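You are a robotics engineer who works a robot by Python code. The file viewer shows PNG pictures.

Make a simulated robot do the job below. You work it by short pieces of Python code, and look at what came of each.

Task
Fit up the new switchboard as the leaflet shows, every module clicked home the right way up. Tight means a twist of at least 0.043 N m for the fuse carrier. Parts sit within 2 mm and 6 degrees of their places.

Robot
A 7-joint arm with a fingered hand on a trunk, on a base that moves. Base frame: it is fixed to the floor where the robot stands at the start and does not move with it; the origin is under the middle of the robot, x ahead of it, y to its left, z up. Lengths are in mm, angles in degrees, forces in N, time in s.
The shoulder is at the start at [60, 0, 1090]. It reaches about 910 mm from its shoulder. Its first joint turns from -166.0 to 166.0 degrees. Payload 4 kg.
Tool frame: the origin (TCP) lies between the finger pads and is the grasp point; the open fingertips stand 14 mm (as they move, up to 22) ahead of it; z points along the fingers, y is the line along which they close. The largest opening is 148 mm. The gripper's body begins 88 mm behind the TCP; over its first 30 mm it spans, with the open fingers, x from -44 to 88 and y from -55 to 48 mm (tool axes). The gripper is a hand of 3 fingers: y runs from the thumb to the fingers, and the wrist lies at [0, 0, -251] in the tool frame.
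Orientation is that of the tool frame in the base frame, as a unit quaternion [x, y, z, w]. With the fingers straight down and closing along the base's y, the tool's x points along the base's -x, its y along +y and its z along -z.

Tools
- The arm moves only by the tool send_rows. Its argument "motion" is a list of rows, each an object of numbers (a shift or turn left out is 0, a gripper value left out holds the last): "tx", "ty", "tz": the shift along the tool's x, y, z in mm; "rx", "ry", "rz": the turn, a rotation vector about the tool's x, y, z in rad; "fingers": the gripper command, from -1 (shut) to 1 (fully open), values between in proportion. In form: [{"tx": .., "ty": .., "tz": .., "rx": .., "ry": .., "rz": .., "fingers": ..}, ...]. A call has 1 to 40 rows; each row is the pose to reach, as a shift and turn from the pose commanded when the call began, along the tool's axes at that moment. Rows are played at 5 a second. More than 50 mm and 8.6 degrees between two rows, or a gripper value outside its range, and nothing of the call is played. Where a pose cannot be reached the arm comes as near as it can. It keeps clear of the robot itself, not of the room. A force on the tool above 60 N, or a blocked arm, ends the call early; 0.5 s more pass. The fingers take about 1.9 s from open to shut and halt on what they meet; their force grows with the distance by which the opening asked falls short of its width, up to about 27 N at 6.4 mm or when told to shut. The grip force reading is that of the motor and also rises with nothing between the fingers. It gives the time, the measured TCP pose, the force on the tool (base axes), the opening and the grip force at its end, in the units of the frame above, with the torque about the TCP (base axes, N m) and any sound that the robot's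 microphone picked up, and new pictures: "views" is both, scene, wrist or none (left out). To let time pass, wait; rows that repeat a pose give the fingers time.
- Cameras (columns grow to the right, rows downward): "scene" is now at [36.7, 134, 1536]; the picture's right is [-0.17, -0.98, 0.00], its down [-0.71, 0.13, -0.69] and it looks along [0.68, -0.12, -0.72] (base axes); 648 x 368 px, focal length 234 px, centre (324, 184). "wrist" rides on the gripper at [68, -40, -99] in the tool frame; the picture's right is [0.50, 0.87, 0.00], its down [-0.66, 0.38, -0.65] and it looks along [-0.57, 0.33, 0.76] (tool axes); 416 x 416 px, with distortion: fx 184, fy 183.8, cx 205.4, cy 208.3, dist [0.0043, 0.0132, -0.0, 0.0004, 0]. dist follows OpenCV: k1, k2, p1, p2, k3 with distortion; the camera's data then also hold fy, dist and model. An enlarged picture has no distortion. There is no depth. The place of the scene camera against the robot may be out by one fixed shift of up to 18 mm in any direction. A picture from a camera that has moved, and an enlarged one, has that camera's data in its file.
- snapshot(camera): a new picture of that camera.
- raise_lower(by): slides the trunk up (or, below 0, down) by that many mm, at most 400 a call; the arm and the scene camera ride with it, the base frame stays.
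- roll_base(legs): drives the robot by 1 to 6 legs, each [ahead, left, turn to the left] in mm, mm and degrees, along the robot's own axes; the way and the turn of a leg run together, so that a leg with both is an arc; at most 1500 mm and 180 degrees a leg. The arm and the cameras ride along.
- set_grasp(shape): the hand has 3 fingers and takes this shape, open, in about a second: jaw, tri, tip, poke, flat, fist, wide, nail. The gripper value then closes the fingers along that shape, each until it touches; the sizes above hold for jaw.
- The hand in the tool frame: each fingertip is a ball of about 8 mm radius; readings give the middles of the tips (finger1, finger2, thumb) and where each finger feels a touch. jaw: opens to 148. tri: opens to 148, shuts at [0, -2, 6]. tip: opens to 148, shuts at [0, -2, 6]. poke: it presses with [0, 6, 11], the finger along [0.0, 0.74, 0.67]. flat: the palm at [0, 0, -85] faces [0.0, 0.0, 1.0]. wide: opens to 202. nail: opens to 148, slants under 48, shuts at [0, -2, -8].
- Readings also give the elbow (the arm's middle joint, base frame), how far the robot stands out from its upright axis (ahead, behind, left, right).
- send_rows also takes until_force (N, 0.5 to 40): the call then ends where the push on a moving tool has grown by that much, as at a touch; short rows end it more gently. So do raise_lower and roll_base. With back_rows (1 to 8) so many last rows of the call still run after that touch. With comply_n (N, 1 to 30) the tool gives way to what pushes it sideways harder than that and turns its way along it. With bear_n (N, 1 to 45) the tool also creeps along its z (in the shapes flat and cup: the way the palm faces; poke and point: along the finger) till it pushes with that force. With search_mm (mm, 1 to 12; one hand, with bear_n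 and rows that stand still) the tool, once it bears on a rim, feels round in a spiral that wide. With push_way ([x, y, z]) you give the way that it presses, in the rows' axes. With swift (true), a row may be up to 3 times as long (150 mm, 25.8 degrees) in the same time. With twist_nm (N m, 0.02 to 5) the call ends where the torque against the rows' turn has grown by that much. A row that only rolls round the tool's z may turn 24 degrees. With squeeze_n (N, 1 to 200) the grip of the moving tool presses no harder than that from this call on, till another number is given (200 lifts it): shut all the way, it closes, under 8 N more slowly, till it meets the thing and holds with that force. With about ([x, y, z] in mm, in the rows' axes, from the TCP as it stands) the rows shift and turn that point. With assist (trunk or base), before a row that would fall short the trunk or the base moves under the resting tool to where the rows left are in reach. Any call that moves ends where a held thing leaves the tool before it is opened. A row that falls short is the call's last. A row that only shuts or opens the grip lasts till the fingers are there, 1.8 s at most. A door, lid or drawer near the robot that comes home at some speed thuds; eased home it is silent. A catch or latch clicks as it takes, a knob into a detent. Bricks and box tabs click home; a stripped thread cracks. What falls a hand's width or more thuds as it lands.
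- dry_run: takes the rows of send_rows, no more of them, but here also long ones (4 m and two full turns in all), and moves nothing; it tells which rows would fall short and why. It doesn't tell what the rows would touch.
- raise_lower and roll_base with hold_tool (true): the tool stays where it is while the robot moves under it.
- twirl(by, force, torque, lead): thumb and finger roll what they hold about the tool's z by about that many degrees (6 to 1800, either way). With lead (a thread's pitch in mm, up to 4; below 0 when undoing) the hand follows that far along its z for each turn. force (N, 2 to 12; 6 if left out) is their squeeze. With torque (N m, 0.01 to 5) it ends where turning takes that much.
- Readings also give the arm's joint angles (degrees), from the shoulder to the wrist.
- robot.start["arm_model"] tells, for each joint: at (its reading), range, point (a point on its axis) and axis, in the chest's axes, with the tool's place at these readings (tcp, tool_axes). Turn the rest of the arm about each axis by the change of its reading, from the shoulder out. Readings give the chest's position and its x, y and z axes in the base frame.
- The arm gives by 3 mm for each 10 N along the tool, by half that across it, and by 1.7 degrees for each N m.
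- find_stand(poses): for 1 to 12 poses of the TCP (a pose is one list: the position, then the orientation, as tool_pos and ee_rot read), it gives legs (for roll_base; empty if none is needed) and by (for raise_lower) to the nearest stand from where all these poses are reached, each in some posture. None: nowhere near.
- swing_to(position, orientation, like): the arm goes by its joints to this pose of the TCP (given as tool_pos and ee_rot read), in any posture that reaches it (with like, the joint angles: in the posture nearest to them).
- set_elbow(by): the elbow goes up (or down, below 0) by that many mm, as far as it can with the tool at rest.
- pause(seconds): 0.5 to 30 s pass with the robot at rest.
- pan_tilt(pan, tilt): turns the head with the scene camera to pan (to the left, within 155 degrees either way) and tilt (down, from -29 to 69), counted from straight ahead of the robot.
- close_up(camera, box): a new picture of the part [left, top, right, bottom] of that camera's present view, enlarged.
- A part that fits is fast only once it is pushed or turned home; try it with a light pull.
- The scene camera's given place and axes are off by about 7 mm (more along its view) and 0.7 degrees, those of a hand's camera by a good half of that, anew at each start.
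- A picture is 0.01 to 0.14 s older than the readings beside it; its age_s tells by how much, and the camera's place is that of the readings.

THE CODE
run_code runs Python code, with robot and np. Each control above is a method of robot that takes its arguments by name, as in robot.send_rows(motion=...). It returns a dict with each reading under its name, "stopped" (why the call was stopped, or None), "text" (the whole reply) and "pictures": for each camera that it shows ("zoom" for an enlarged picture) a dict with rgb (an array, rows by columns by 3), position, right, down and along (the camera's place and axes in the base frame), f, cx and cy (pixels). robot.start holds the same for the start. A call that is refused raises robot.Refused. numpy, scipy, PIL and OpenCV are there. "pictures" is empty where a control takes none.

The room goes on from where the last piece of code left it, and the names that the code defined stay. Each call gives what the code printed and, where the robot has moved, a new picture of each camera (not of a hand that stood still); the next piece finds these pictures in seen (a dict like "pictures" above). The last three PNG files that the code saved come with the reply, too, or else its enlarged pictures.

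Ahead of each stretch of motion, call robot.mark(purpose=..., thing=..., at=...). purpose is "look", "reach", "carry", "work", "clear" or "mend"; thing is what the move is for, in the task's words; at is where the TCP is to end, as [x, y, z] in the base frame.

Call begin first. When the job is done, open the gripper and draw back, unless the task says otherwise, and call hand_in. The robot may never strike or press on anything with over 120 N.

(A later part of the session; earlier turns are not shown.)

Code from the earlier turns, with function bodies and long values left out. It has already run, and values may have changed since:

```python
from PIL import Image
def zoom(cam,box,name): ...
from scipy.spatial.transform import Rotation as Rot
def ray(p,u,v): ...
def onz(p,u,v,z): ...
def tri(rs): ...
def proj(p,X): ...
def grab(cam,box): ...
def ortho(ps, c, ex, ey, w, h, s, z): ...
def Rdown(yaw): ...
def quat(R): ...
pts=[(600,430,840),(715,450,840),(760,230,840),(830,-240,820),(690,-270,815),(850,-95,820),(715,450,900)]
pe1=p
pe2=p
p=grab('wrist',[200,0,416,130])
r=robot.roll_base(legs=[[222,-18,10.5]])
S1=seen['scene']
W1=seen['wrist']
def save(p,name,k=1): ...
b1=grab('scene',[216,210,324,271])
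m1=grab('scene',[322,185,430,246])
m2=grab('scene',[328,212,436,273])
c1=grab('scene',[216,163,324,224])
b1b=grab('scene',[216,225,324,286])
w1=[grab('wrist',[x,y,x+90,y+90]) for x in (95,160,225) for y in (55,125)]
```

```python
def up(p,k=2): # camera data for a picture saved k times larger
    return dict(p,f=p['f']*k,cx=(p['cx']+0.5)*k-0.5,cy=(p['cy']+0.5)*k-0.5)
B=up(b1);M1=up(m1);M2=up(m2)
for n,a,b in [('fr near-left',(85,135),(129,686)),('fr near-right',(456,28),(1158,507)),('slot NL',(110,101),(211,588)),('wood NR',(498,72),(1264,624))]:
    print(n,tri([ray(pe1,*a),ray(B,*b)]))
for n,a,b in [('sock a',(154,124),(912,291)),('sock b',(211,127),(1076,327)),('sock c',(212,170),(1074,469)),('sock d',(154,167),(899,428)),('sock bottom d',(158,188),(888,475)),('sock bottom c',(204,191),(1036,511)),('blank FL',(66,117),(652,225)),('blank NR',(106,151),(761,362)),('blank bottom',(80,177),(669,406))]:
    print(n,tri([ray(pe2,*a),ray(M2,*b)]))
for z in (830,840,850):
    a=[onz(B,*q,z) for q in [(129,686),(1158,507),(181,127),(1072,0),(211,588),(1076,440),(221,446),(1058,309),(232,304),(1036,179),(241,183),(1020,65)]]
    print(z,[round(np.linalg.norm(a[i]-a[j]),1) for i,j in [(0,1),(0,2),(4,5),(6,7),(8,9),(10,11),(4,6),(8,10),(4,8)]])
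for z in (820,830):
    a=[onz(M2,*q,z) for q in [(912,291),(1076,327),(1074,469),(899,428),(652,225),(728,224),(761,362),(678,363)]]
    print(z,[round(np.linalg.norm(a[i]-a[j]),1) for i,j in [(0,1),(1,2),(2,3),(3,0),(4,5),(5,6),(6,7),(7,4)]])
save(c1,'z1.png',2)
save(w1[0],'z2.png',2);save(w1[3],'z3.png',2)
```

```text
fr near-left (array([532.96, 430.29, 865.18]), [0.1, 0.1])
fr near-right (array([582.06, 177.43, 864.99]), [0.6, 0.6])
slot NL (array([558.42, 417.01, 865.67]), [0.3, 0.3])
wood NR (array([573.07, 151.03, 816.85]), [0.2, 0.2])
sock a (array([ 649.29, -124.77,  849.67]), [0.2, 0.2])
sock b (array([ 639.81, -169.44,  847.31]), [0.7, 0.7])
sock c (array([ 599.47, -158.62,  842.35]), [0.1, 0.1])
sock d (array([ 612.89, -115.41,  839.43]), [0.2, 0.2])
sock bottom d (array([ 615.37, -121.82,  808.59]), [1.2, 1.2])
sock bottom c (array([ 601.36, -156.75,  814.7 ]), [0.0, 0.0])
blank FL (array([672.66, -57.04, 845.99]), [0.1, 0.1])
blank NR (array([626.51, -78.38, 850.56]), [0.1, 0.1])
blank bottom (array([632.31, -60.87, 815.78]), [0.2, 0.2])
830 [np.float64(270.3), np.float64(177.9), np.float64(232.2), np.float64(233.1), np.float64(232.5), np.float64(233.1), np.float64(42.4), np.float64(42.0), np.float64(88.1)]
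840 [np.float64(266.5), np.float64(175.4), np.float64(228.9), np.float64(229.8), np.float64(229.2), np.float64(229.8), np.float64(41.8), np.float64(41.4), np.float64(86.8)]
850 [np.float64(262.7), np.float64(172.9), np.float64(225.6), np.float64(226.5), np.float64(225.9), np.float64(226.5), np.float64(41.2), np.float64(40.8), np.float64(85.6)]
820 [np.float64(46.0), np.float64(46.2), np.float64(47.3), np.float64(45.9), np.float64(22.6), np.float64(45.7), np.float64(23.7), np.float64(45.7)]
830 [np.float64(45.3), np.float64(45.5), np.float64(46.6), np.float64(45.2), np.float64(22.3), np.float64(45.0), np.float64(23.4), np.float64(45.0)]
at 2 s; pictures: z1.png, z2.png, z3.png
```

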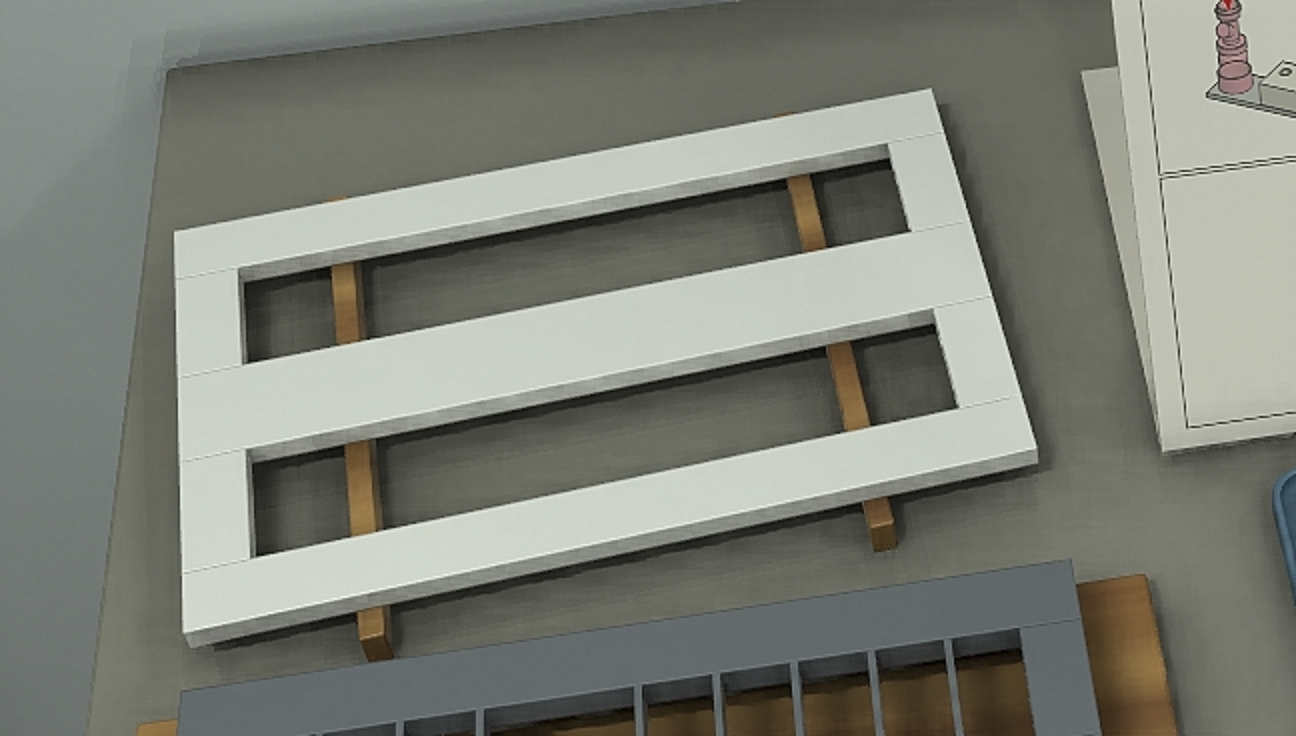

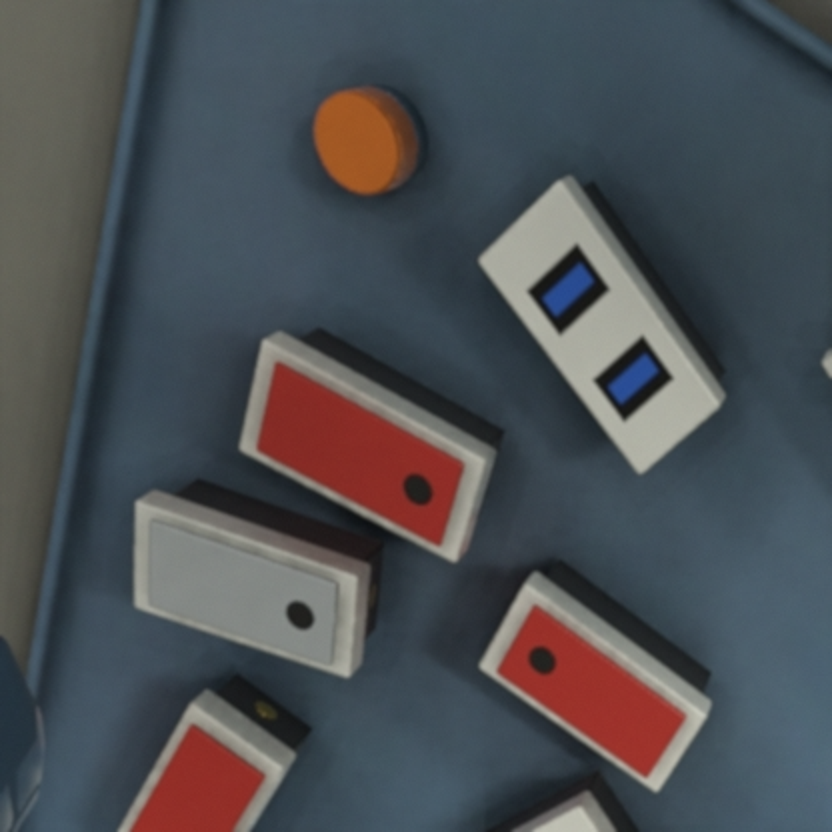

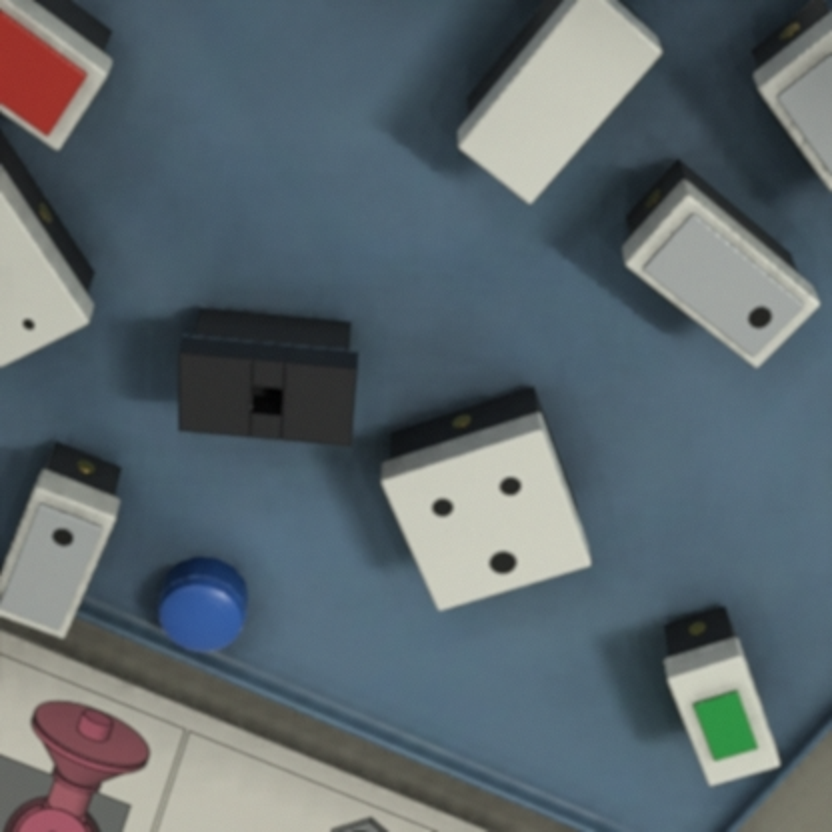

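```python
lib=r'''
import numpy as np, cv2
from PIL import Image
from scipy.optimize import least_squares
from scipy.ndimage import map_coordinates, gaussian_filter
from scipy.spatial.transform import Rotation as Rot
def camR(p):
    R=np.c_[p['right'],p['down'],p['along']];U,_,Vt=np.linalg.svd(R);return U@Vt
def corr(p,P):
    k=p['cam'];R=camR(p)
    t=np.array([P[k+'.t%d'%i] for i in range(3)]);w=np.radians([P[k+'.r%d'%i] for i in range(3)])
    o=np.array(p['position'])+R@t;R2=R@Rot.from_rotvec(w).as_matrix()
    v=p.get('view')
    if v is not None and v+'.t0' in P: o=o+np.array([P[v+'.t%d'%i] for i in range(3)])
    return dict(p,position=o,right=R2[:,0],down=R2[:,1],along=R2[:,2])
def pin(p,X):
    X=np.atleast_2d(X)-p['position'];z=X@p['along']
    return np.c_[X@p['right']/z*p['f']+p['cx']-0.5,X@p['down']/z*p['f']+p['cy']-0.5],z
def pose(P,n):
    R=Rot.from_euler('z',P[n+'.a'],degrees=True).as_matrix()
    if n+'.rx' in P: R=R@Rot.from_rotvec(np.radians([P[n+'.rx'],P[n+'.ry'],0])).as_matrix()
    z=P[n+'.z'] if n+'.z' in P else P['ztray']
    return np.array([P[n+'.x'],P[n+'.y'],z]),R
# local axes: x = module's "up" (long way), y = left, z up; origin at the middle of the top face
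def box_edges(hx,hy,z0,z1):
    E=[]
    for s in(-1,1):
        for z,nz in((z0,-1),(z1,1)):
            E.append(((s*hx,-hy,z),(s*hx,hy,z),(s,0,0),(0,0,nz)))
            E.append(((-hx,s*hy,z),(hx,s*hy,z),(0,s,0),(0,0,nz)))
        for s2 in(-1,1): E.append(((s*hx,s2*hy,z0),(s*hx,s2*hy,z1),(s,0,0),(0,s2,0)))
    return E
ROWS={'near':[1,2,1,2,1,2,1],'far':[1,1,1,2,1,1,1,1,1]}
def slots(P):
    out={}
    for rn,sx in(('near',-1),('far',1)):
        y=5*P['pitch']
        for i,w in enumerate(ROWS[rn]):
            out[rn+str(i)]=(sx*P['rowd']/2,y-w*P['pitch']/2,w);y-=w*P['pitch']
    return out
def edges(P,n,kind):
    if kind in(1,2):
        return box_edges(P['mL']/2,(P['mW1'] if kind==1 else P['mW2'])/2,-P['mT'],0)
    if kind=='frame':
        E=[]
        for k,(x,y,w) in slots(P).items():
            hx=P['sL']/2;hy=(w*P['pitch']-P['rib'])/2
            for s in(-1,1):
                E.append(((x+s*hx,y-hy,0),(x+s*hx,y+hy,0),(-s,0,0),(0,0,1)))
                E.append(((x-hx,y+s*hy,0),(x+hx,y+s*hy,0),(0,-s,0),(0,0,1)))
        hx,hy=P['fL']/2,P['fW']/2
        for s in(-1,1):
            E.append(((s*hx,-hy,0),(s*hx,hy,0),(s,0,0),(0,0,1)));E.append(((-hx,s*hy,0),(hx,s*hy,0),(0,s,0),(0,0,1)))
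        return E
    if kind=='cover':
        E=box_edges(P['cL']/2,P['cW']/2,-P['cT'],0)
        for sx in(-1,1):
            x=sx*P['crowd']/2;hx=P['cwL']/2;hy=P['cwW']/2
            for s in(-1,1):
                for z,nz in((0,1),(-P['cT'],-1)):
                    E.append(((x+s*hx,-hy,z),(x+s*hx,hy,z),(-s,0,0),(0,0,nz)))
                    E.append(((x-hx,s*hy,z),(x+hx,s*hy,z),(0,-s,0),(0,0,nz)))
        return E
def gray(p):
    if '_g' not in p: p['_g']=gaussian_filter(p['rgb'].astype(float),(1,1,0))
    return p['_g']
def measure(p,P,n,kind,rng,step=3.,mask=None,thr=4):
    q=corr(p,P);o,R=pose(P,n);E=edges(P,n,kind);g=gray(p);H,W=g.shape[:2]
    c=R.T@(q['position']-o);out=[]
    for i,(a,b,n1,n2) in enumerate(E):
        a=np.array(a,float);b=np.array(b,float);L=np.linalg.norm(b-a)
        m=max(1,int((L-3)/step));ts=(np.linspace(1.5,L-1.5,m+1)/L) if L>10 else np.array([.35,.65])
        Xl=a+ts[:,None]*(b-a);v=c-Xl;v/=np.linalg.norm(v,axis=1)[:,None]
        d1=v@np.array(n1);d2=v@np.array(n2)
        ok=(d1*d2<0)&(np.minimum(abs(d1),abs(d2))>0.03)
        if kind=='frame': ok=ok|((d1>0.35)&(d2>0))
        if not ok.any(): continue
        X=o+Xl@R.T;u,z=pin(q,X);u2,_=pin(q,X+R@(b-a)/L*0.5)
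        tg=u2-u;tg/=np.linalg.norm(tg,axis=1)[:,None]+1e-9;nn=np.c_[-tg[:,1],tg[:,0]]
        for j in np.where(ok&(z>20))[0]:
            if mask is not None and not mask(X[j],q): continue
            r=max(3.,rng*q['f']/z[j]);s=np.arange(-r-1,r+1.01,0.5)
            pts=u[j]+s[:,None]*nn[j]
            if pts.min()<2 or pts[:,0].max()>W-3 or pts[:,1].max()>H-3: continue
            pr=0
            for k in(-2,0,2):
                pp=pts+k*tg[j];pr=pr+np.stack([map_coordinates(g[...,ch],[pp[:,1],pp[:,0]],order=1,mode='nearest') for ch in range(3)],1)/3
            d=np.linalg.norm(pr[2:]-pr[:-2],axis=1)/1.732;ss=s[1:-1]
            k=int(np.argmax(d*(1-0.35*(ss/r)**2)))
            while 0<k<len(d)-1 and max(d[k-1],d[k+1])>d[k]: k=k-1 if d[k-1]>d[k+1] else k+1
            if k==0 or k==len(d)-1 or d[k]<thr*0.5: continue
            off=ss[k]+0.25*(d[k-1]-d[k+1])/(d[k-1]-2*d[k]+d[k+1]-1e-9)
            out.append((i,ts[j],*(u[j]+off*nn[j]),*nn[j],z[j]/q['f']))
    return np.array(out).reshape(-1,7)
def resid(p,P,n,kind,M,q=None):
    if q is None: q=corr(p,P)
    o,R=pose(P,n);E=edges(P,n,kind)
    A=np.array([e[0] for e in E],float);B=np.array([e[1] for e in E],float);i=M[:,0].astype(int)
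    X=o+(A[i]+M[:,1:2]*(B[i]-A[i]))@R.T;u,_=pin(q,X)
    return ((u-M[:,2:4])*M[:,4:6]).sum(1)*M[:,6]
def fit(P,obs,free,rngs=(3,1.5,0.8),prior={},step=3.,verbose=True):
    P=dict(P)
    for rng in rngs:
        Ms=[(o[0],o[1],o[2],measure(o[0],P,o[1],o[2],rng,step,o[3] if len(o)>3 else None)) for o in obs]
        Ms=[m for m in Ms if len(m[3])>3]
        def f(x):
            Q=dict(P);Q.update(zip(free,x));qs={}
            r=[]
            for p,n,k,M in Ms:
                if id(p) not in qs: qs[id(p)]=corr(p,Q)
                r.append(resid(p,Q,n,k,M,qs[id(p)])/(0.1+0.3*M[:,6]))
            r=np.concatenate(r);c=max(1.,rng)
            r=np.sign(r)*c*np.sqrt(np.log1p((r/c)**2))
            return np.r_[r,[(Q[k]-m)/s for k,(m,s) in prior.items() if k in free]]
        s=least_squares(f,[P[k] for k in free],method='lm',max_nfev=25*(len(free)+1),xtol=1e-5,ftol=1e-4)
        P.update(zip(free,map(float,s.x)))
    if verbose:
        r=np.concatenate([resid(p,P,n,k,M) for p,n,k,M in Ms]);print('n',len(r),'median |r| mm',np.median(abs(r)).round(3),'share<0.4',(abs(r)<0.4).mean().round(2))
    return P
def draw(p,P,objs,k=2,col=(255,0,255)):
    im=cv2.resize(p['rgb'],None,fx=k,fy=k,interpolation=cv2.INTER_CUBIC);q=corr(p,P)
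    for n,kind in objs:
        o,R=pose(P,n);c=R.T@(q['position']-o)
        for a,b,n1,n2 in edges(P,n,kind):
            v=c-np.array(a)
            if v@n1<0 and v@n2<0: continue
            u,z=pin(q,o+np.array([a,b])@R.T)
            if z.min()<10: continue
            u=((u+0.5)*k-0.5)*16
            if abs(u).max()>1e6: continue
            cv2.line(im,tuple(map(int,u[0])),tuple(map(int,u[1])),col,1,cv2.LINE_AA,4)
        if kind in(1,2):
            u,z=pin(q,o+R@np.array([19,0,0]))
            if z[0]>10 and abs(u).max()<1e4: cv2.putText(im,'^'+n,tuple(map(int,u[0]*k)),0,0.5,(0,255,255),1)
    return im
'''
open('lib.py','w').write(lib);exec(lib)
def tag(p,cam,view=None): p['cam']=cam;p['view']=view;return p
for p in [b1,m1,m2,c1,b1b,S1]: tag(p,'sc')
for p in [pe1,pe2]: tag(p,'sc')
for p in w1: tag(p,'wr')
P={f'{c}.{k}{i}':0. for c in('sc','wr') for k in 'tr' for i in range(3)}
P.update(ztray=838.,mL=44.6,mW1=22.2,mW2=44.6,mT=9.,pitch=22.6,rowd=85.,sL=41.,rib=2.4,fL=172.,fW=262.,cL=190.,cW=280.,cT=8.,crowd=85.,cwL=46.,cwW=228.)
# top corners: up-left, up-right, down-right, down-left in any consistent order; 'up' = a point towards the up end
mods={'sa':(2,M2,[(159,451),(295,378),(389,511),(250,588)],(301,517)),
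'sb':(2,M1,[(480,265),(612,323),(557,428),(419,368)],(478,325)),
'sc':(2,M2,[(912,291),(1076,327),(1074,469),(899,428)],(944,363)),
'dim':(2,M1,[(905,192),(1044,236),(1020,340),(875,293)],(972,221)),
'usb':(1,M2,[(1096,206),(1258,240),(1260,304),(1088,268)],(1144,246)),
'r1':(1,M2,[(921,52),(1068,50),(1087,110),(930,112)],(950,80)),
'r2':(1,M2,[(1128,93),(1264,69),(1300,128),(1160,152)],(1260,100)),
'r3':(1,M1,[(1137,141),(1202,141),(1238,251),(1168,251)],(1200,230)),
'g1':(1,M2,[(404,240),(562,236),(573,301),(408,307)],(540,268)),
'g2':(1,M2,[(445,367),(610,390),(609,462),(439,438)],(590,422)),
'g3':(1,M1,[(679,85),(739,72),(796,171),(734,185)],(715,90)),
'g4':(1,M1,[(1187,320),(1305,280),(1345,331),(1227,373)],(1300,315)),
'yel':(1,M2,[(42,237),(104,201),(198,313),(135,352)],(85,230)),
'grn':(1,M1,[(140,273),(271,327),(243,378),(108,322)],(140,305)),
'blk':(1,M1,[(653,333),(760,266),(810,311),(703,378)],(770,298)),
'wht':(1,M2,[(652,225),(728,224),(761,362),(678,363)],(692,235))}
KIND={n:m[0] for n,m in mods.items()};KIND['F']='frame';KIND['C']='cover'
def init(n,p,cs,upp,z):
    X=np.array([onz(p,*c,z) for c in cs]);c=X.mean(0);u=onz(p,*upp,z)-c
    e=[X[1]-X[0]+X[2]-X[3],X[3]-X[0]+X[2]-X[1]];e+=[-e[0],-e[1]]
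    d=max(e,key=lambda v:v@u/np.linalg.norm(v))
    P.update({n+'.x':c[0],n+'.y':c[1],n+'.a':np.degrees(np.arctan2(d[1],d[0]))})
for n,(k,p,cs,u) in mods.items(): init(n,p,cs,u,838)
init('F',B,[(211,588),(1076,440),(1020,65),(241,183)],(600,50),855);P['F.z']=855.
init('C',up(c1),[(174,232),(932,88),(1036,449),(185,633)],(550,170),830);P['C.z']=830.
obs=[(p,n,KIND[n]) for p in(m1,m2) for n in mods]
fr=[n+s for n in mods for s in('.x','.y','.a')]
P=fit(P,obs,fr+['mL','mW1','mW2','mT'],rngs=(2,1))
P=fit(P,[(b1,'F','frame'),(b1b,'F','frame')],['F.x','F.y','F.a','pitch','rowd','sL','fL','fW'],rngs=(2,1))
P=fit(P,[(c1,'C','cover')],['C.x','C.y','C.a','cL','cW','cT','crowd','cwL','cwW'],rngs=(5,2,1))
print({k:round(v,2) for k,v in P.items()})
save(draw(m1,P,[(n,KIND[n]) for n in mods]),'z1.png');save(draw(b1,P,[('F','frame')]),'z2.png');save(draw(w1[3],P,[(n,KIND[n]) for n in mods]),'z3.png')
```

```text
n 1179 median |r| mm 0.054 share<0.4 0.95
n 1154 median |r| mm 0.075 share<0.4 0.94
n 597 median |r| mm 0.04 share<0.4 0.95
{'sc.t0': 0.0, 'sc.t1': 0.0, 'sc.t2': 0.0, 'sc.r0': 0.0, 'sc.r1': 0.0, 'sc.r2': 0.0, 'wr.t0': 0.0, 'wr.t1': 0.0, 'wr.t2': 0.0, 'wr.r0': 0.0, 'wr.r1': 0.0, 'wr.r2': 0.0, 'ztray': 838.0, 'mL': 44.63, 'mW1': 21.91, 'mW2': 44.43, 'mT': 9.67, 'pitch': 22.66, 'rowd': 84.59, 'sL': 41.34, 'rib': 2.4, 'fL': 171.11, 'fW': 261.59, 'cL': 178.48, 'cW': 279.95, 'cT': 8.07, 'crowd': 84.43, 'cwL': 47.21, 'cwW': 229.32, 'sa.x': 597.45, 'sa.y': 55.64, 'sa.a': -149.89, 'sb.x': 750.63, 'sb.y': -7.98, 'sb.a': 60.61, 'sc.x': 629.18, 'sc.y': -145.29, 'sc.a': 74.22, 'dim.x': 782.02, 'dim.y': -151.56, 'dim.a': -23.15, 'usb.x': 668.49, 'usb.y': -208.23, 'usb.a': 74.9, 'r1.x': 728.62, 'r1.y': -174.07, 'r1.a': 91.85, 'r2.x': 718.26, 'r2.y': -234.22, 'r2.a': -78.24, 'r3.x': 811.03, 'r3.y':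 -230.61, 'r3.a': 178.09, 'g1.x': 662.04, 'g1.y': -10.39, 'g1.a': -87.85, 'g2.x': 617.39, 'g2.y': -15.14, 'g2.a': -99.21, 'g3.x': 838.28, 'g3.y': -90.8, 'g3.a': 14.42, 'g4.x': 758.56, 'g4.y': -241.46, 'g4.a': -69.0, 'yel.x': 660.08, 'yel.y': 94.81, 'yel.a': 34.39, 'grn.x': 757.22, 'grn.y': 91.83, 'grn.a': 62.15, 'blk.x': 759.33, 'blk.y': -76.05, 'blk.a': -55.32, 'wht.x': 655.62, 'wht.y': -71.39, 'wht.a': 1.49, 'F.x': 646.15, 'F.y': 323.01, 'F.a': 11.05, 'F.z': 855.0, 'C.x': 867.32, 'C.y': 382.99, 'C.a': 16.18, 'C.z': 830.0}
at 2 s; pictures: z1.png, z2.png, z3.png
```

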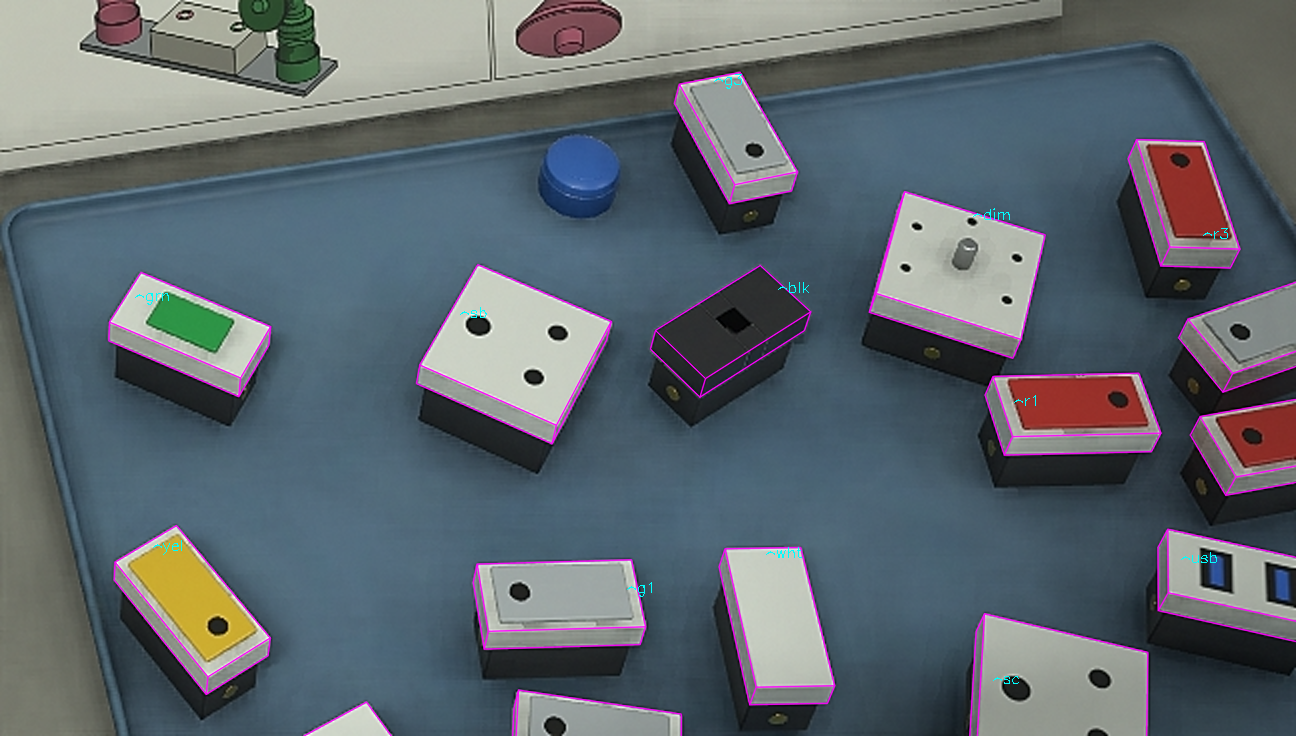

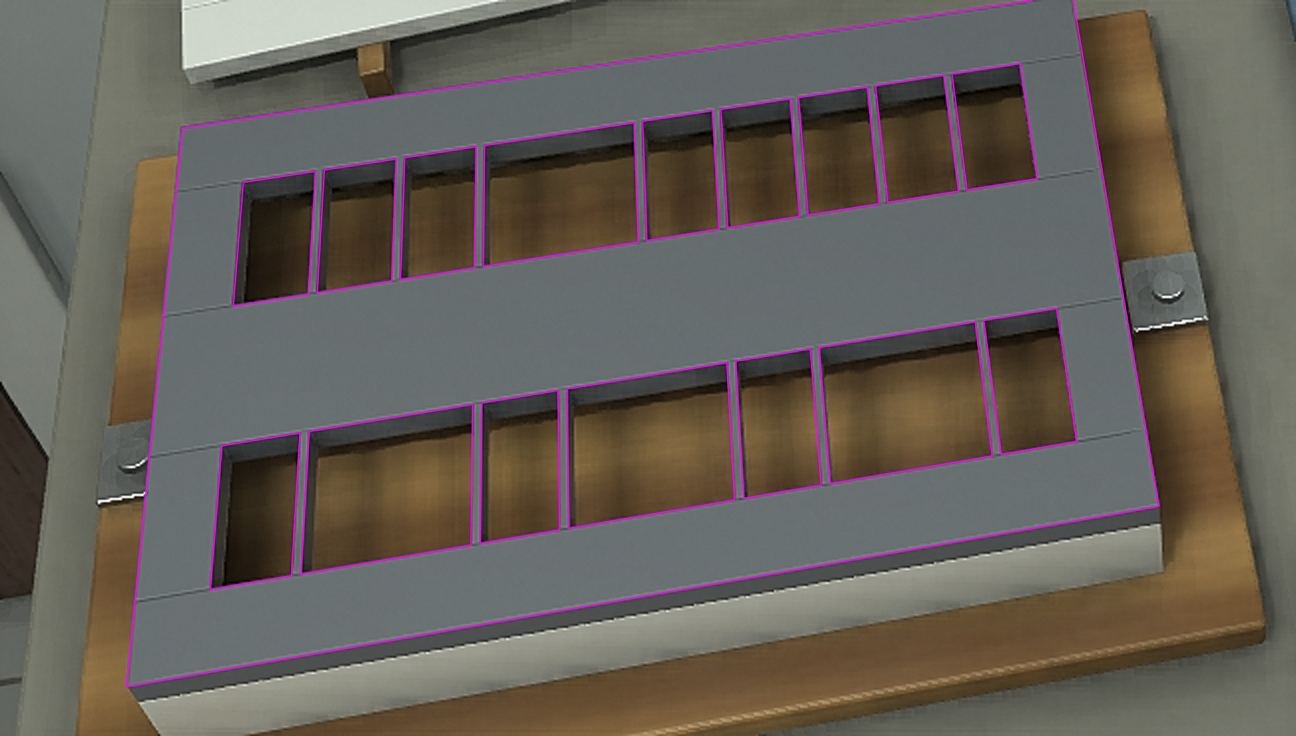

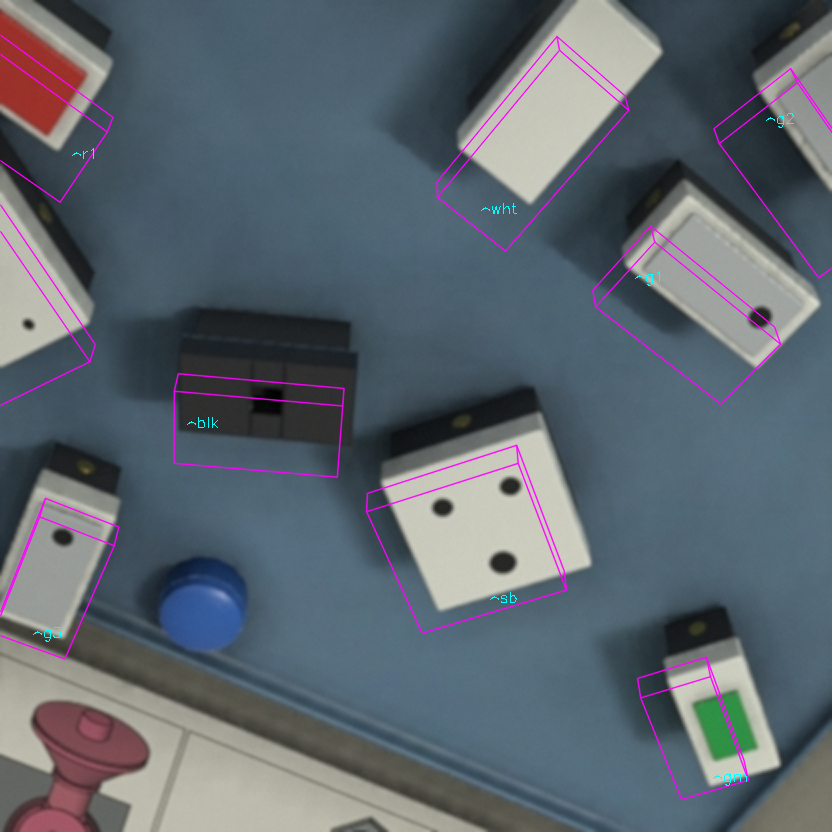

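```python
PRI={f'sc.t{i}':(0,12) for i in range(3)};PRI.update({f'sc.r{i}':(0,.5) for i in range(3)})
PRI.update({f'wr.t{i}':(0,2.5) for i in range(3)});PRI.update({f'wr.r{i}':(0,.3) for i in range(3)})
CAM=list(PRI)
W3=up(w1[3]);W0=up(w1[0])
def corner(P,n,sx,sy):
    o,R=pose(P,n);return o+R@np.array([sx*P['mL']/2,sy*(P['mW1'] if KIND[n]==1 else P['mW2'])/2,0])
# pixel guesses of module centres in the wrist zooms
wc=[(W3,'sb',(488,538)),(W3,'blk',(267,399)),(W3,'grn',(724,722)),(W3,'g1',(722,278)),(W0,'usb',(601,331)),(W0,'r2',(363,452)),(W0,'r1',(595,690)),(W0,'g4',(247,592))]
wc=[(w,n,onz(w,*u,838)) for w,n,u in wc]
for w,n,x in wc: print(n,x[:2]-[P[n+'.x'],P[n+'.y']])
d=np.mean([x[:2]-[P[n+'.x'],P[n+'.y']] for w,n,x in wc],0)
P1=dict(P)
for n in list(mods)+['F','C']: P1[n+'.x']+=d[0];P1[n+'.y']+=d[1]
t=camR(m1).T@np.r_[d,0]
for i in range(3): P1[f'sc.t{i}']=t[i]
obs0=[(p,n,KIND[n]) for p in [m1,m2]+w1 for n in mods]
P1=fit(P1,obs0,fr+['ztray']+CAM,rngs=(4,2,1),prior=PRI,step=6)
obs0+=[(pe2,n,KIND[n]) for n in mods]
P1=fit(P1,obs0,fr+['ztray','mL','mW1','mW2','mT']+CAM,rngs=(2,1),prior=PRI,step=6)
print({k:round(v,2) for k,v in P1.items()})
save(draw(w1[3],P1,[(n,KIND[n]) for n in mods]),'z3.png');save(draw(w1[0],P1,[(n,KIND[n]) for n in mods]),'z2.png')
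```

```text
sb [-7.05  0.98]
blk [-10.36  -4.71]
grn [-10.67   1.13]
g1 [-14.44  -3.24]
usb [-13.16 -10.19]
r2 [-11.47 -11.16]
r1 [-11.29  -8.47]
g4 [ -9.54 -11.03]
n 1308 median |r| mm 0.087 share<0.4 0.97
n 1577 median |r| mm 0.088 share<0.4 0.96
{'sc.t0': 2.12, 'sc.t1': -4.01, 'sc.t2': -15.11, 'sc.r0': -0.1, 'sc.r1': 0.56, 'sc.r2': 0.22, 'wr.t0': -0.66, 'wr.t1': 1.09, 'wr.t2': 1.71, 'wr.r0': -0.26, 'wr.r1': -0.32, 'wr.r2': 0.34, 'ztray': 856.12, 'mL': 44.44, 'mW1': 21.85, 'mW2': 44.24, 'mT': 9.6, 'pitch': 22.66, 'rowd': 84.59, 'sL': 41.34, 'rib': 2.4, 'fL': 171.11, 'fW': 261.59, 'cL': 178.48, 'cW': 279.95, 'cT': 8.07, 'crowd': 84.43, 'cwL': 47.21, 'cwW': 229.32, 'sa.x': 585.57, 'sa.y': 47.46, 'sa.a': -150.42, 'sb.x': 737.1, 'sb.y': -17.27, 'sb.a': 60.15, 'sc.x': 615.7, 'sc.y': -152.77, 'sc.a': 73.77, 'dim.x': 767.43, 'dim.y': -160.33, 'dim.a': -23.69, 'usb.x': 654.27, 'usb.y': -215.78, 'usb.a': 74.57, 'r1.x': 714.17, 'r1.y': -182.27, 'r1.a': 91.61, 'r2.x': 703.53, 'r2.y': -242.16, 'r2.a': -78.64, 'r3.x': 795.7, 'r3.y': -239.43, 'r3.a': 177.75, 'g1.x': 649.18, 'g1.y': -18.74, 'g1.a': -88.27, 'g2.x': 604.92, 'g2.y': -23.03, 'g2.a': -99.57, 'g3.x': 823.58, 'g3.y': -100.25, 'g3.a': 13.94, 'g4.x': 743.51, 'g4.y': -249.69, 'g4.a': -69.43, 'yel.x': 647.95, 'yel.y': 85.84, 'yel.a': 33.95, 'grn.x': 744.24, 'grn.y': 82.0, 'grn.a': 62.08, 'blk.x': 745.5, 'blk.y': -85.0, 'blk.a': -55.58, 'wht.x': 642.46, 'wht.y': -79.4, 'wht.a': 0.97, 'F.x': np.float64(635.16), 'F.y': np.float64(317.17), 'F.a': 11.05, 'F.z': 855.0, 'C.x': np.float64(856.33), 'C.y': np.float64(377.15), 'C.a': 16.18, 'C.z': 830.0}
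at 2 s; pictures: z3.png, z2.png
```

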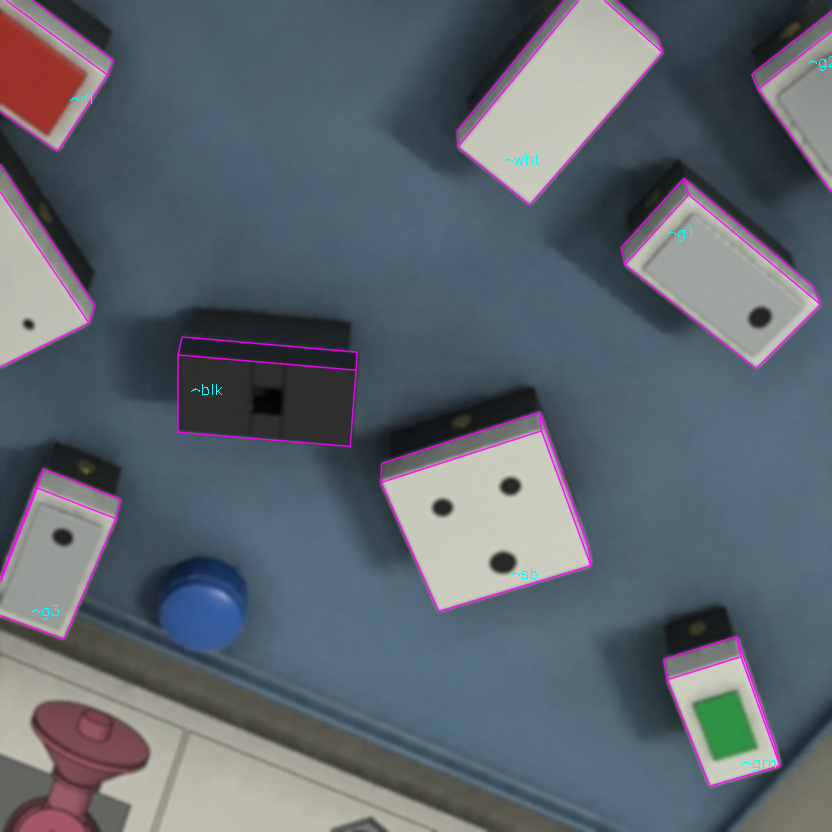

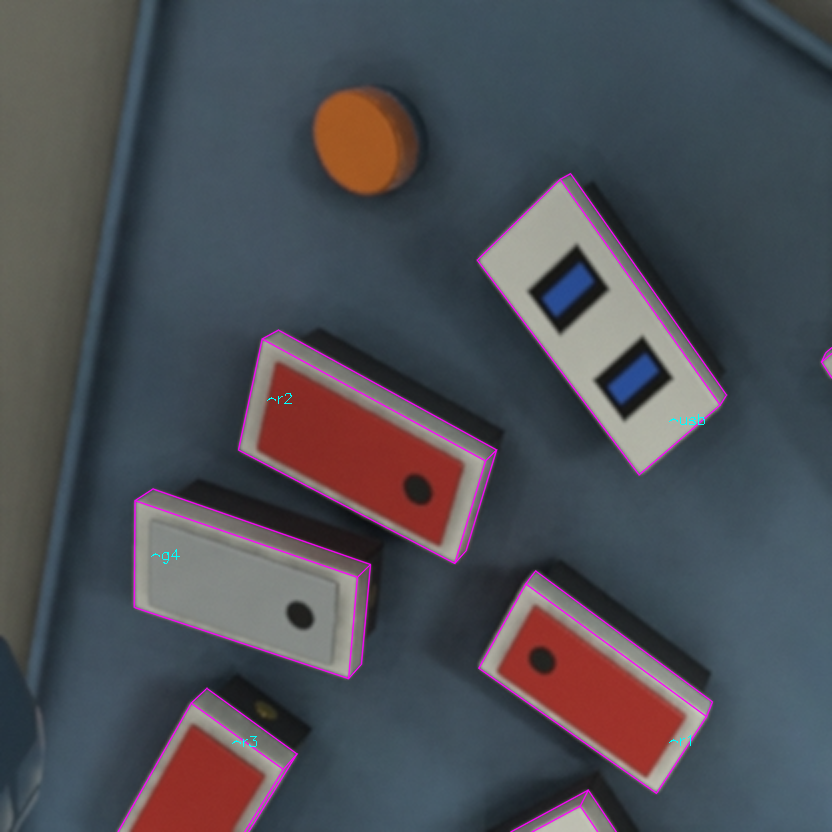

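```python
P=P1
P['F.z']=873.;P['C.z']=848.
P=fit(P,[(b1,'F','frame'),(b1b,'F','frame')],['F.x','F.y','F.a'],rngs=(6,3,1))
P['pitch']=22.5
P=fit(P,[(b1,'F','frame'),(b1b,'F','frame')],['F.x','F.y','F.a','F.z','rowd','sL','fL','fW'],rngs=(2,1))
P=fit(P,[(c1,'C','cover')],['C.x','C.y','C.a'],rngs=(6,3,1))
print({k:round(v,2) for k,v in P.items() if k[:2] in('F.','C.') or k in('rowd','sL','fL','fW')})
mv=r'''
from scipy.interpolate import PchipInterpolator
LOG=[]
def note_(r):
    global last
    last=r;LOG.append({k:v for k,v in r.items() if k!='pictures'});return r
def tcp():
    return np.array(last['tool_pos'],float),Rot.from_quat(last['ee_rot']).as_matrix()
def yaw_now():
    p,R=tcp();y=np.degrees(np.arctan2(R[1,1],R[0,1]));j=last['joint angles']
    est=last['robot x, y, heading'][2]-j[0]-j[6]
    return y+360*round((est-y)/360)
def fing(r): return float(np.clip(-1+2*2*(r-8)/148,-1,1))
def brief(r):
    print('t',r['t'],'tcp',r['tool_pos'],'yaw %.2f'%yaw_now(),'tilt',np.degrees(tcp()[1][:2,2]).round(2),'F',r['contact_force'],'M',r['moment'],'w',r['grip_width'],'ff',r['finger_force'],'stop',r['stopped'])
    print('  tips',r['fingertips'],'J',r['joint angles'])
    for l in r['text'].split('\n'):
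        if l.split(':')[0] not in('t','tool_pos','ee_rot','contact_force','moment','grip_width','finger_force','shape','fingertips','joint angles','elbow','trunk travel left (down, up)','robot x, y, heading','stands out','chest position','chest axes','head pan, tilt'): print('  ',l)
def rows_for(W,vmax=45.,wmax=8.2,f=None,fspan=(0,1),ease=True):
    # W: waypoints (x,y,z,yaw); smooth path from the present pose
    p0,R0=tcp();y0=yaw_now();K=np.array([[*p0,y0]]+[list(w) for w in W],float)
    d=np.diff(K,axis=0);L=np.maximum(np.maximum(np.linalg.norm(d[:,:3],axis=1)/vmax,abs(d[:,3])/wmax),1e-3)
    sp=PchipInterpolator(np.r_[0,np.cumsum(L)],K);s=np.linspace(0,L.sum(),600);Q=sp(s);d=np.diff(Q,axis=0)
    c=np.r_[0,np.cumsum(np.maximum(np.linalg.norm(d[:,:3],axis=1)/vmax,abs(d[:,3])/wmax)+1e-9)];T=c[-1]
    if ease and T>2:
        n=int(np.ceil(T+1.0));v=np.ones(n);v[0]=.6;v[-1]=.4
    else: n=max(1,int(np.ceil(T)));v=np.ones(n)
    ts=np.cumsum(v)/v.sum()*T;out=[]
    tilt=Rot.from_matrix(Rdown(y0).T@R0).as_rotvec()
    for i,t in enumerate(ts):
        q=sp(np.interp(t,c,s));R=Rdown(q[3])@Rot.from_rotvec(tilt*(1-t/T)*0).as_matrix()
        dt=R0.T@(q[:3]-p0);rv=Rot.from_matrix(R0.T@R).as_rotvec()
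        want=-np.radians(q[3]-y0)
        if abs(rv[2]-want)>3: rv=rv*(1-2*np.pi/np.linalg.norm(rv))
        row=dict(zip(('tx','ty','tz','rx','ry','rz'),map(float,[*dt,*rv])))
        if f is not None and (i+1)/n>=fspan[0]: row['fingers']=f
        out.append(row)
    return out
def go(W,f=None,vmax=45.,wmax=8.2,fspan=(0,1),ease=True,hold=0,**kw):
    rows=rows_for(W,vmax,wmax,f,fspan,ease);rows+=[rows[-1]]*hold
    r=note_(robot.send_rows(motion=rows,**kw));print(len(rows),'rows');brief(r);return r
def mark(pu,th,at): robot.mark(purpose=pu,thing=th,at=[round(float(a),1) for a in at[:3]])
def ey(yaw): return np.array([np.cos(np.radians(yaw)),np.sin(np.radians(yaw)),0])
def slot(k):
    o,R=pose(P,'F');x,y,w=slots(P)[k];return o+R@np.array([x,y,0])
NV=[0]
def wz(X,size,view=None):
    # enlarged hand-camera picture around base point X, size in px of the plain picture
    u=proj(WP,X)[0];h=size/2;u=np.clip(u,h,416-h)
    p=grab('wrist',[int(u[0]-h),int(u[1]-h),int(u[0]+h),int(u[1]+h)]);p['tcp']=tcp();return tag(p,'wr',view)
def wsnap():
    global WP
    WP=tag(robot.snapshot(camera='wrist')['pictures']['wrist'],'wr');p,R=tcp()
    print('cam in tool',R.T@(WP['position']-p),np.degrees(Rot.from_matrix(R.T@camR(WP)).as_rotvec()));return WP
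def sz(X,w=108):
    SP=robot.snapshot(camera='scene')['pictures']['scene'];u=pin(corr(tag(SP,'sc'),P),X)[0][0];h=w*368/648
    u=np.clip(u,[w/2,h/2],[648-w/2,368-h/2])
    return tag(grab('scene',[int(u[0]-w/2),int(u[1]-h/2),int(u[0]+w/2),int(u[1]+h/2)]),'sc')
'''
open('mv.py','w').write(mv);exec(mv)
note_(r);wsnap()
o,_=pose(P,'sa');yaw=P['sa.a']+180
g=o-3*ey(yaw);g[2]=935
mark('reach','socket module',[g[0],g[1],858])
r=go([[*g,yaw]],f=fing(43));wsnap()
```

```text
n 1067 median |r| mm 0.336 share<0.4 0.56
n 1149 median |r| mm 0.048 share<0.4 0.95
n 564 median |r| mm 0.524 share<0.4 0.4
{'rowd': 83.92, 'sL': 41.01, 'fL': 169.81, 'fW': 259.8, 'F.x': 636.6, 'F.y': 312.71, 'F.a': 10.61, 'F.z': 871.58, 'C.x': 853.64, 'C.y': 375.28, 'C.a': 15.93, 'C.z': 848.0}
cam in tool [ 66.46 -39.54 -99.3 ] [-36.94 -21.33  57.29]
10 rows
t 4.8 tcp [581.7, 44.1, 934.3] yaw 29.74 tilt [ 0.24 -0.27] F [-1.3, 0.2, -0.1] M [0.0, -0.05, 0.0] w 68.8 ff 0.1 stop None
  tips [[37.3, 21.0, 5.8], [-37.0, 21.3, 6.2], [0.2, -43.5, 6.3]] J [17.6, 6.8, 14.4, 135.9, -3.2, 37.4, -20.3]
   joints allow a turn about the tool's z of: [200.0, -210.0]
cam in tool [ 70.26 -37.23 -99.78] [-37.05 -21.35  57.31]
at 5 s; pictures: scene, wrist
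```

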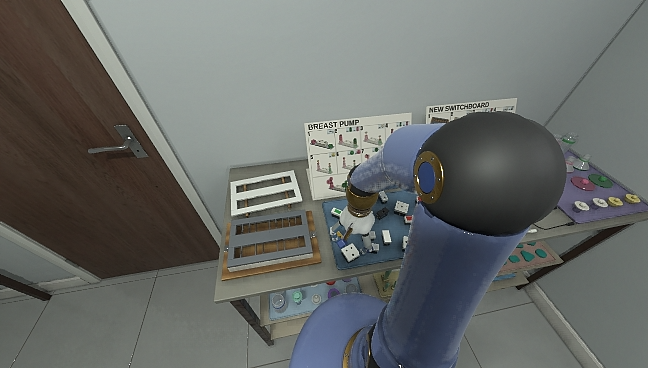

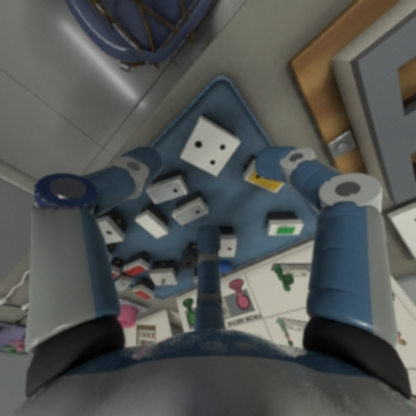

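```python
rs=robot.snapshot(camera='wrist');print(rs['text']);print(rs.keys())
print({k:np.round(v,4).tolist() for k,v in rs['pictures']['wrist'].items() if k not in('rgb','model')})
print({k:np.round(v,4).tolist() for k,v in seen['wrist'].items() if k not in('rgb','model')})
print({k:np.round(v,4).tolist() for k,v in seen['scene'].items() if k not in('rgb','model')})
print(r['ee_rot'])
AM=robot.start['arm_model']
def fk(J,r):
    p=np.array(AM['tcp'],float);R=np.array(AM['tool_axes'],float).T
    for i in range(6,-1,-1):
        Q=Rot.from_rotvec(np.array(AM['axis'][i])*np.radians(J[i]-AM['at'][i])).as_matrix();c=np.array(AM['point'][i])
        p=c+Q@(p-c);R=Q@R
    C=np.array(r['chest axes']).T
    return np.array(r['chest position'])+C@p,C@R
print(fk(r['joint angles'],r)[0],g)
v2=[wz(pose(P,'sa')[0],90),wz(pose(P,'g1')[0],100),wz(pose(P,'grn')[0],70),wz(slot('near6'),100),wz(slot('far8'),90)]
save(draw(v2[0],P,[(n,KIND[n]) for n in mods]),'z1.png');save(draw(v2[1],P,[(n,KIND[n]) for n in mods]),'z2.png');save(draw(v2[3],P,[('F','frame')]),'z3.png')
```

```text
taken
dict_keys(['stopped', 'text', 'taken', 'pictures'])
{'position': [514.1, 87.1, 1033.6], 'right': [0.5034, 0.8641, -0.0016], 'down': [0.6502, -0.3776, 0.6592], 'along': [0.569, -0.3329, -0.7519], 'f': 184.0, 'cx': 205.4, 'cy': 208.3, 'fy': 183.8, 'dist': [0.0043, 0.0132, -0.0, 0.0004, 0.0], 'age_s': 0.039}
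{'position': [514.1, 87.1, 1033.6], 'right': [0.5034, 0.8641, -0.0016], 'down': [0.6502, -0.3776, 0.6592], 'along': [0.569, -0.3329, -0.7519], 'f': 184.0, 'cx': 205.4, 'cy': 208.3, 'fy': 183.8, 'dist': [0.0043, 0.0132, -0.0, 0.0004, 0.0], 'age_s': 0.039}
{'position': [234.7, 140.5, 1536.0], 'right': [0.0049, -1.0, 0.0001], 'down': [-0.7243, -0.0036, -0.6895], 'along': [0.6895, 0.0033, -0.7243], 'f': 233.6, 'cx': 324.0, 'cy': 184.0, 'age_s': 0.047}
[0.502, 0.865, -0.001, 0.003]
[581.09  45.28 935.38] [582.96  45.98 935.  ]
at 5 s; pictures: z1.png, z2.png, z3.png
```

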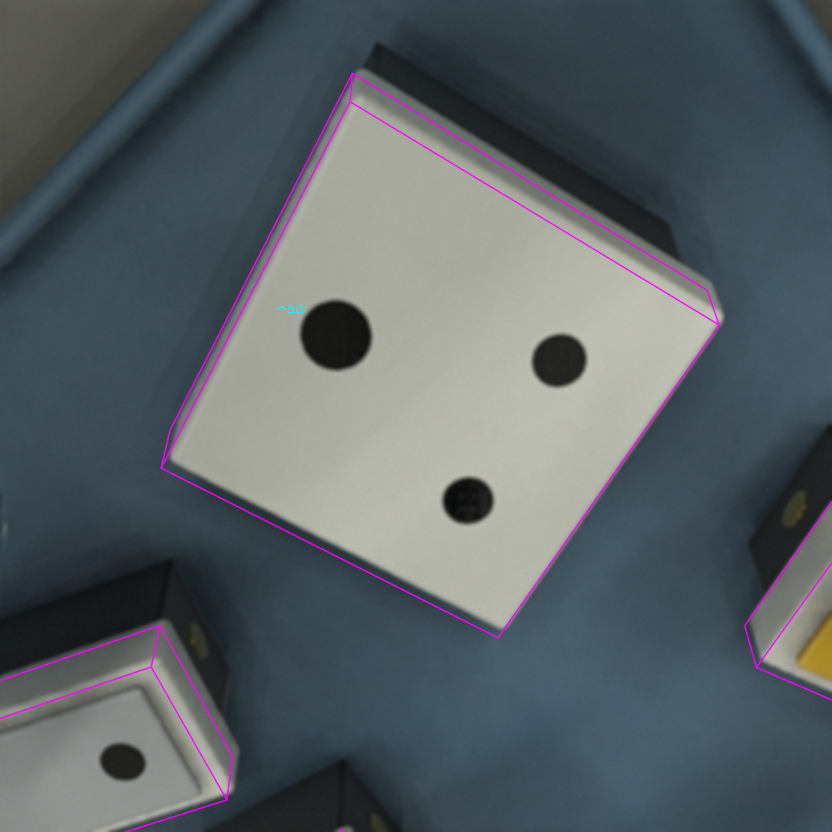

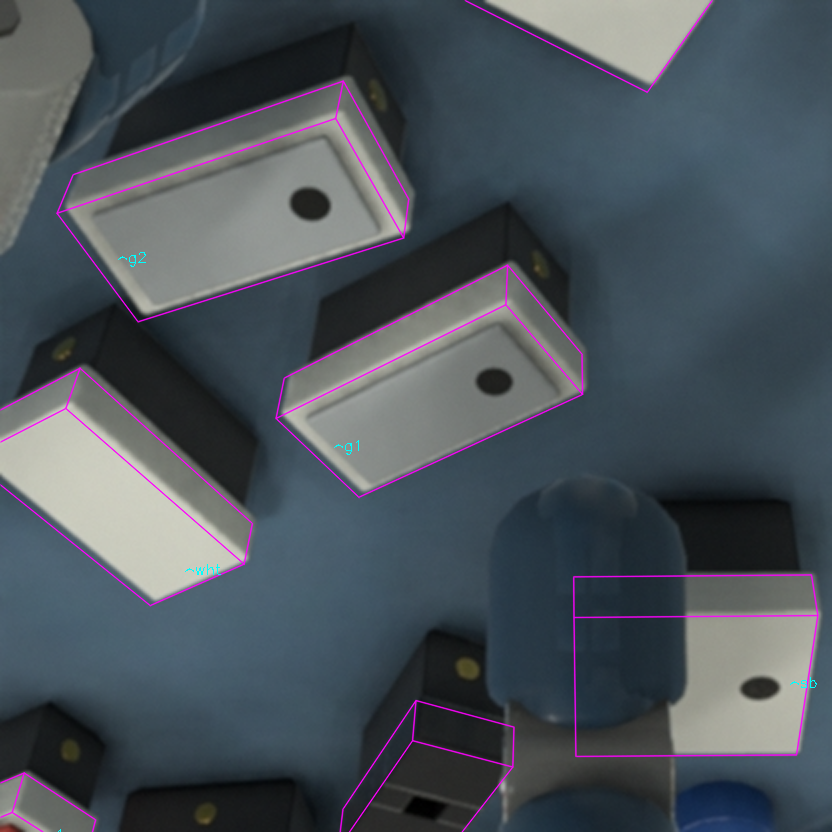

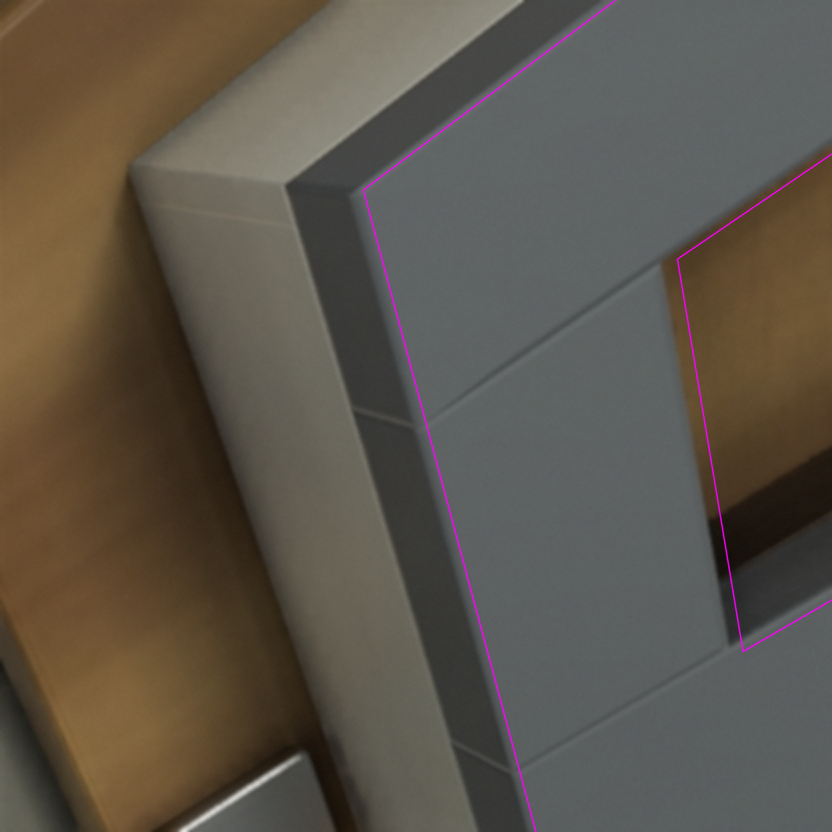

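```python
az,ti=np.radians(30),np.radians(40.84)
RM=np.c_[[np.sin(az),np.cos(az),0],[-np.cos(az)*np.cos(ti),np.sin(az)*np.cos(ti),-np.sin(ti)],[-np.cos(az)*np.sin(ti),np.sin(az)*np.sin(ti),np.cos(ti)]]
TM=np.array([68.4,-39.5,-99.2])
def tcp_of(p):
    R=camR(p)@RM.T;return np.array(p['position'])-R@TM,R
def tcp(): return tcp_of(WP)
for p in (robot.start['pictures']['wrist'],W1,WP):
    a,R=tcp_of(p);print(a,np.degrees(R[:2,2]),np.degrees(np.arctan2(R[1,1],R[0,1])))
h1=sz(tcp()[0]+[0,0,30],90);save(h1,'z1.png',2)
l1=grab('scene',[424,96,520,150]);save(l1,'z2.png',2)
obsF=[(b1,'F','frame'),(b1b,'F','frame'),(pe1,'F','frame')]
obs2=[(v2[0],'sa',2),(v2[1],'g1',1),(v2[1],'g2',1),(v2[1],'wht',1),(v2[2],'grn',1),(v2[3],'F','frame'),(v2[4],'F','frame')]
SH=['ztray','mL','mW1','mW2','mT','F.x','F.y','F.a','F.z','pitch','rowd','sL','fL','fW']
import time;t0=time.time()
P2=fit(P,obs0+obsF+obs2,fr+SH+CAM,rngs=(2,1),prior=PRI,step=6);print(time.time()-t0)
def show(P,ks): print({k:round(P[k],2) for k in ks})
show(P2,SH+CAM+fr[:3])
save(draw(v2[0],P2,[(n,KIND[n]) for n in mods]),'z3.png')
```

```text
[ 358.41 -210.09 1143.91] [ 0.01 -0.  ] 90.01006108744946
[ 614.65 -141.21 1144.66] [-0.01 -0.04] 100.26943925853828
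[582.87  46.86 934.96] [ 0.3  -0.28] 29.775874639794853
n 2475 median |r| mm 0.071 share<0.4 0.96
9.709767818450928
{'ztray': 854.55, 'mL': 44.53, 'mW1': 21.9, 'mW2': 44.32, 'mT': 9.58, 'F.x': 637.93, 'F.y': 312.93, 'F.a': 10.69, 'F.z': 868.13, 'pitch': 22.53, 'rowd': 84.11, 'sL': 41.08, 'fL': 170.24, 'fW': 260.22, 'sc.t0': 0.51, 'sc.t1': -2.59, 'sc.t2': -13.69, 'sc.r0': -0.05, 'sc.r1': 0.66, 'sc.r2': 0.11, 'wr.t0': -0.94, 'wr.t1': 2.26, 'wr.t2': 2.66, 'wr.r0': -0.06, 'wr.r1': -0.37, 'wr.r2': 0.25, 'sa.x': 586.17, 'sa.y': 47.32, 'sa.a': -150.35}
at 5 s; pictures: z1.png, z2.png, z3.png
```

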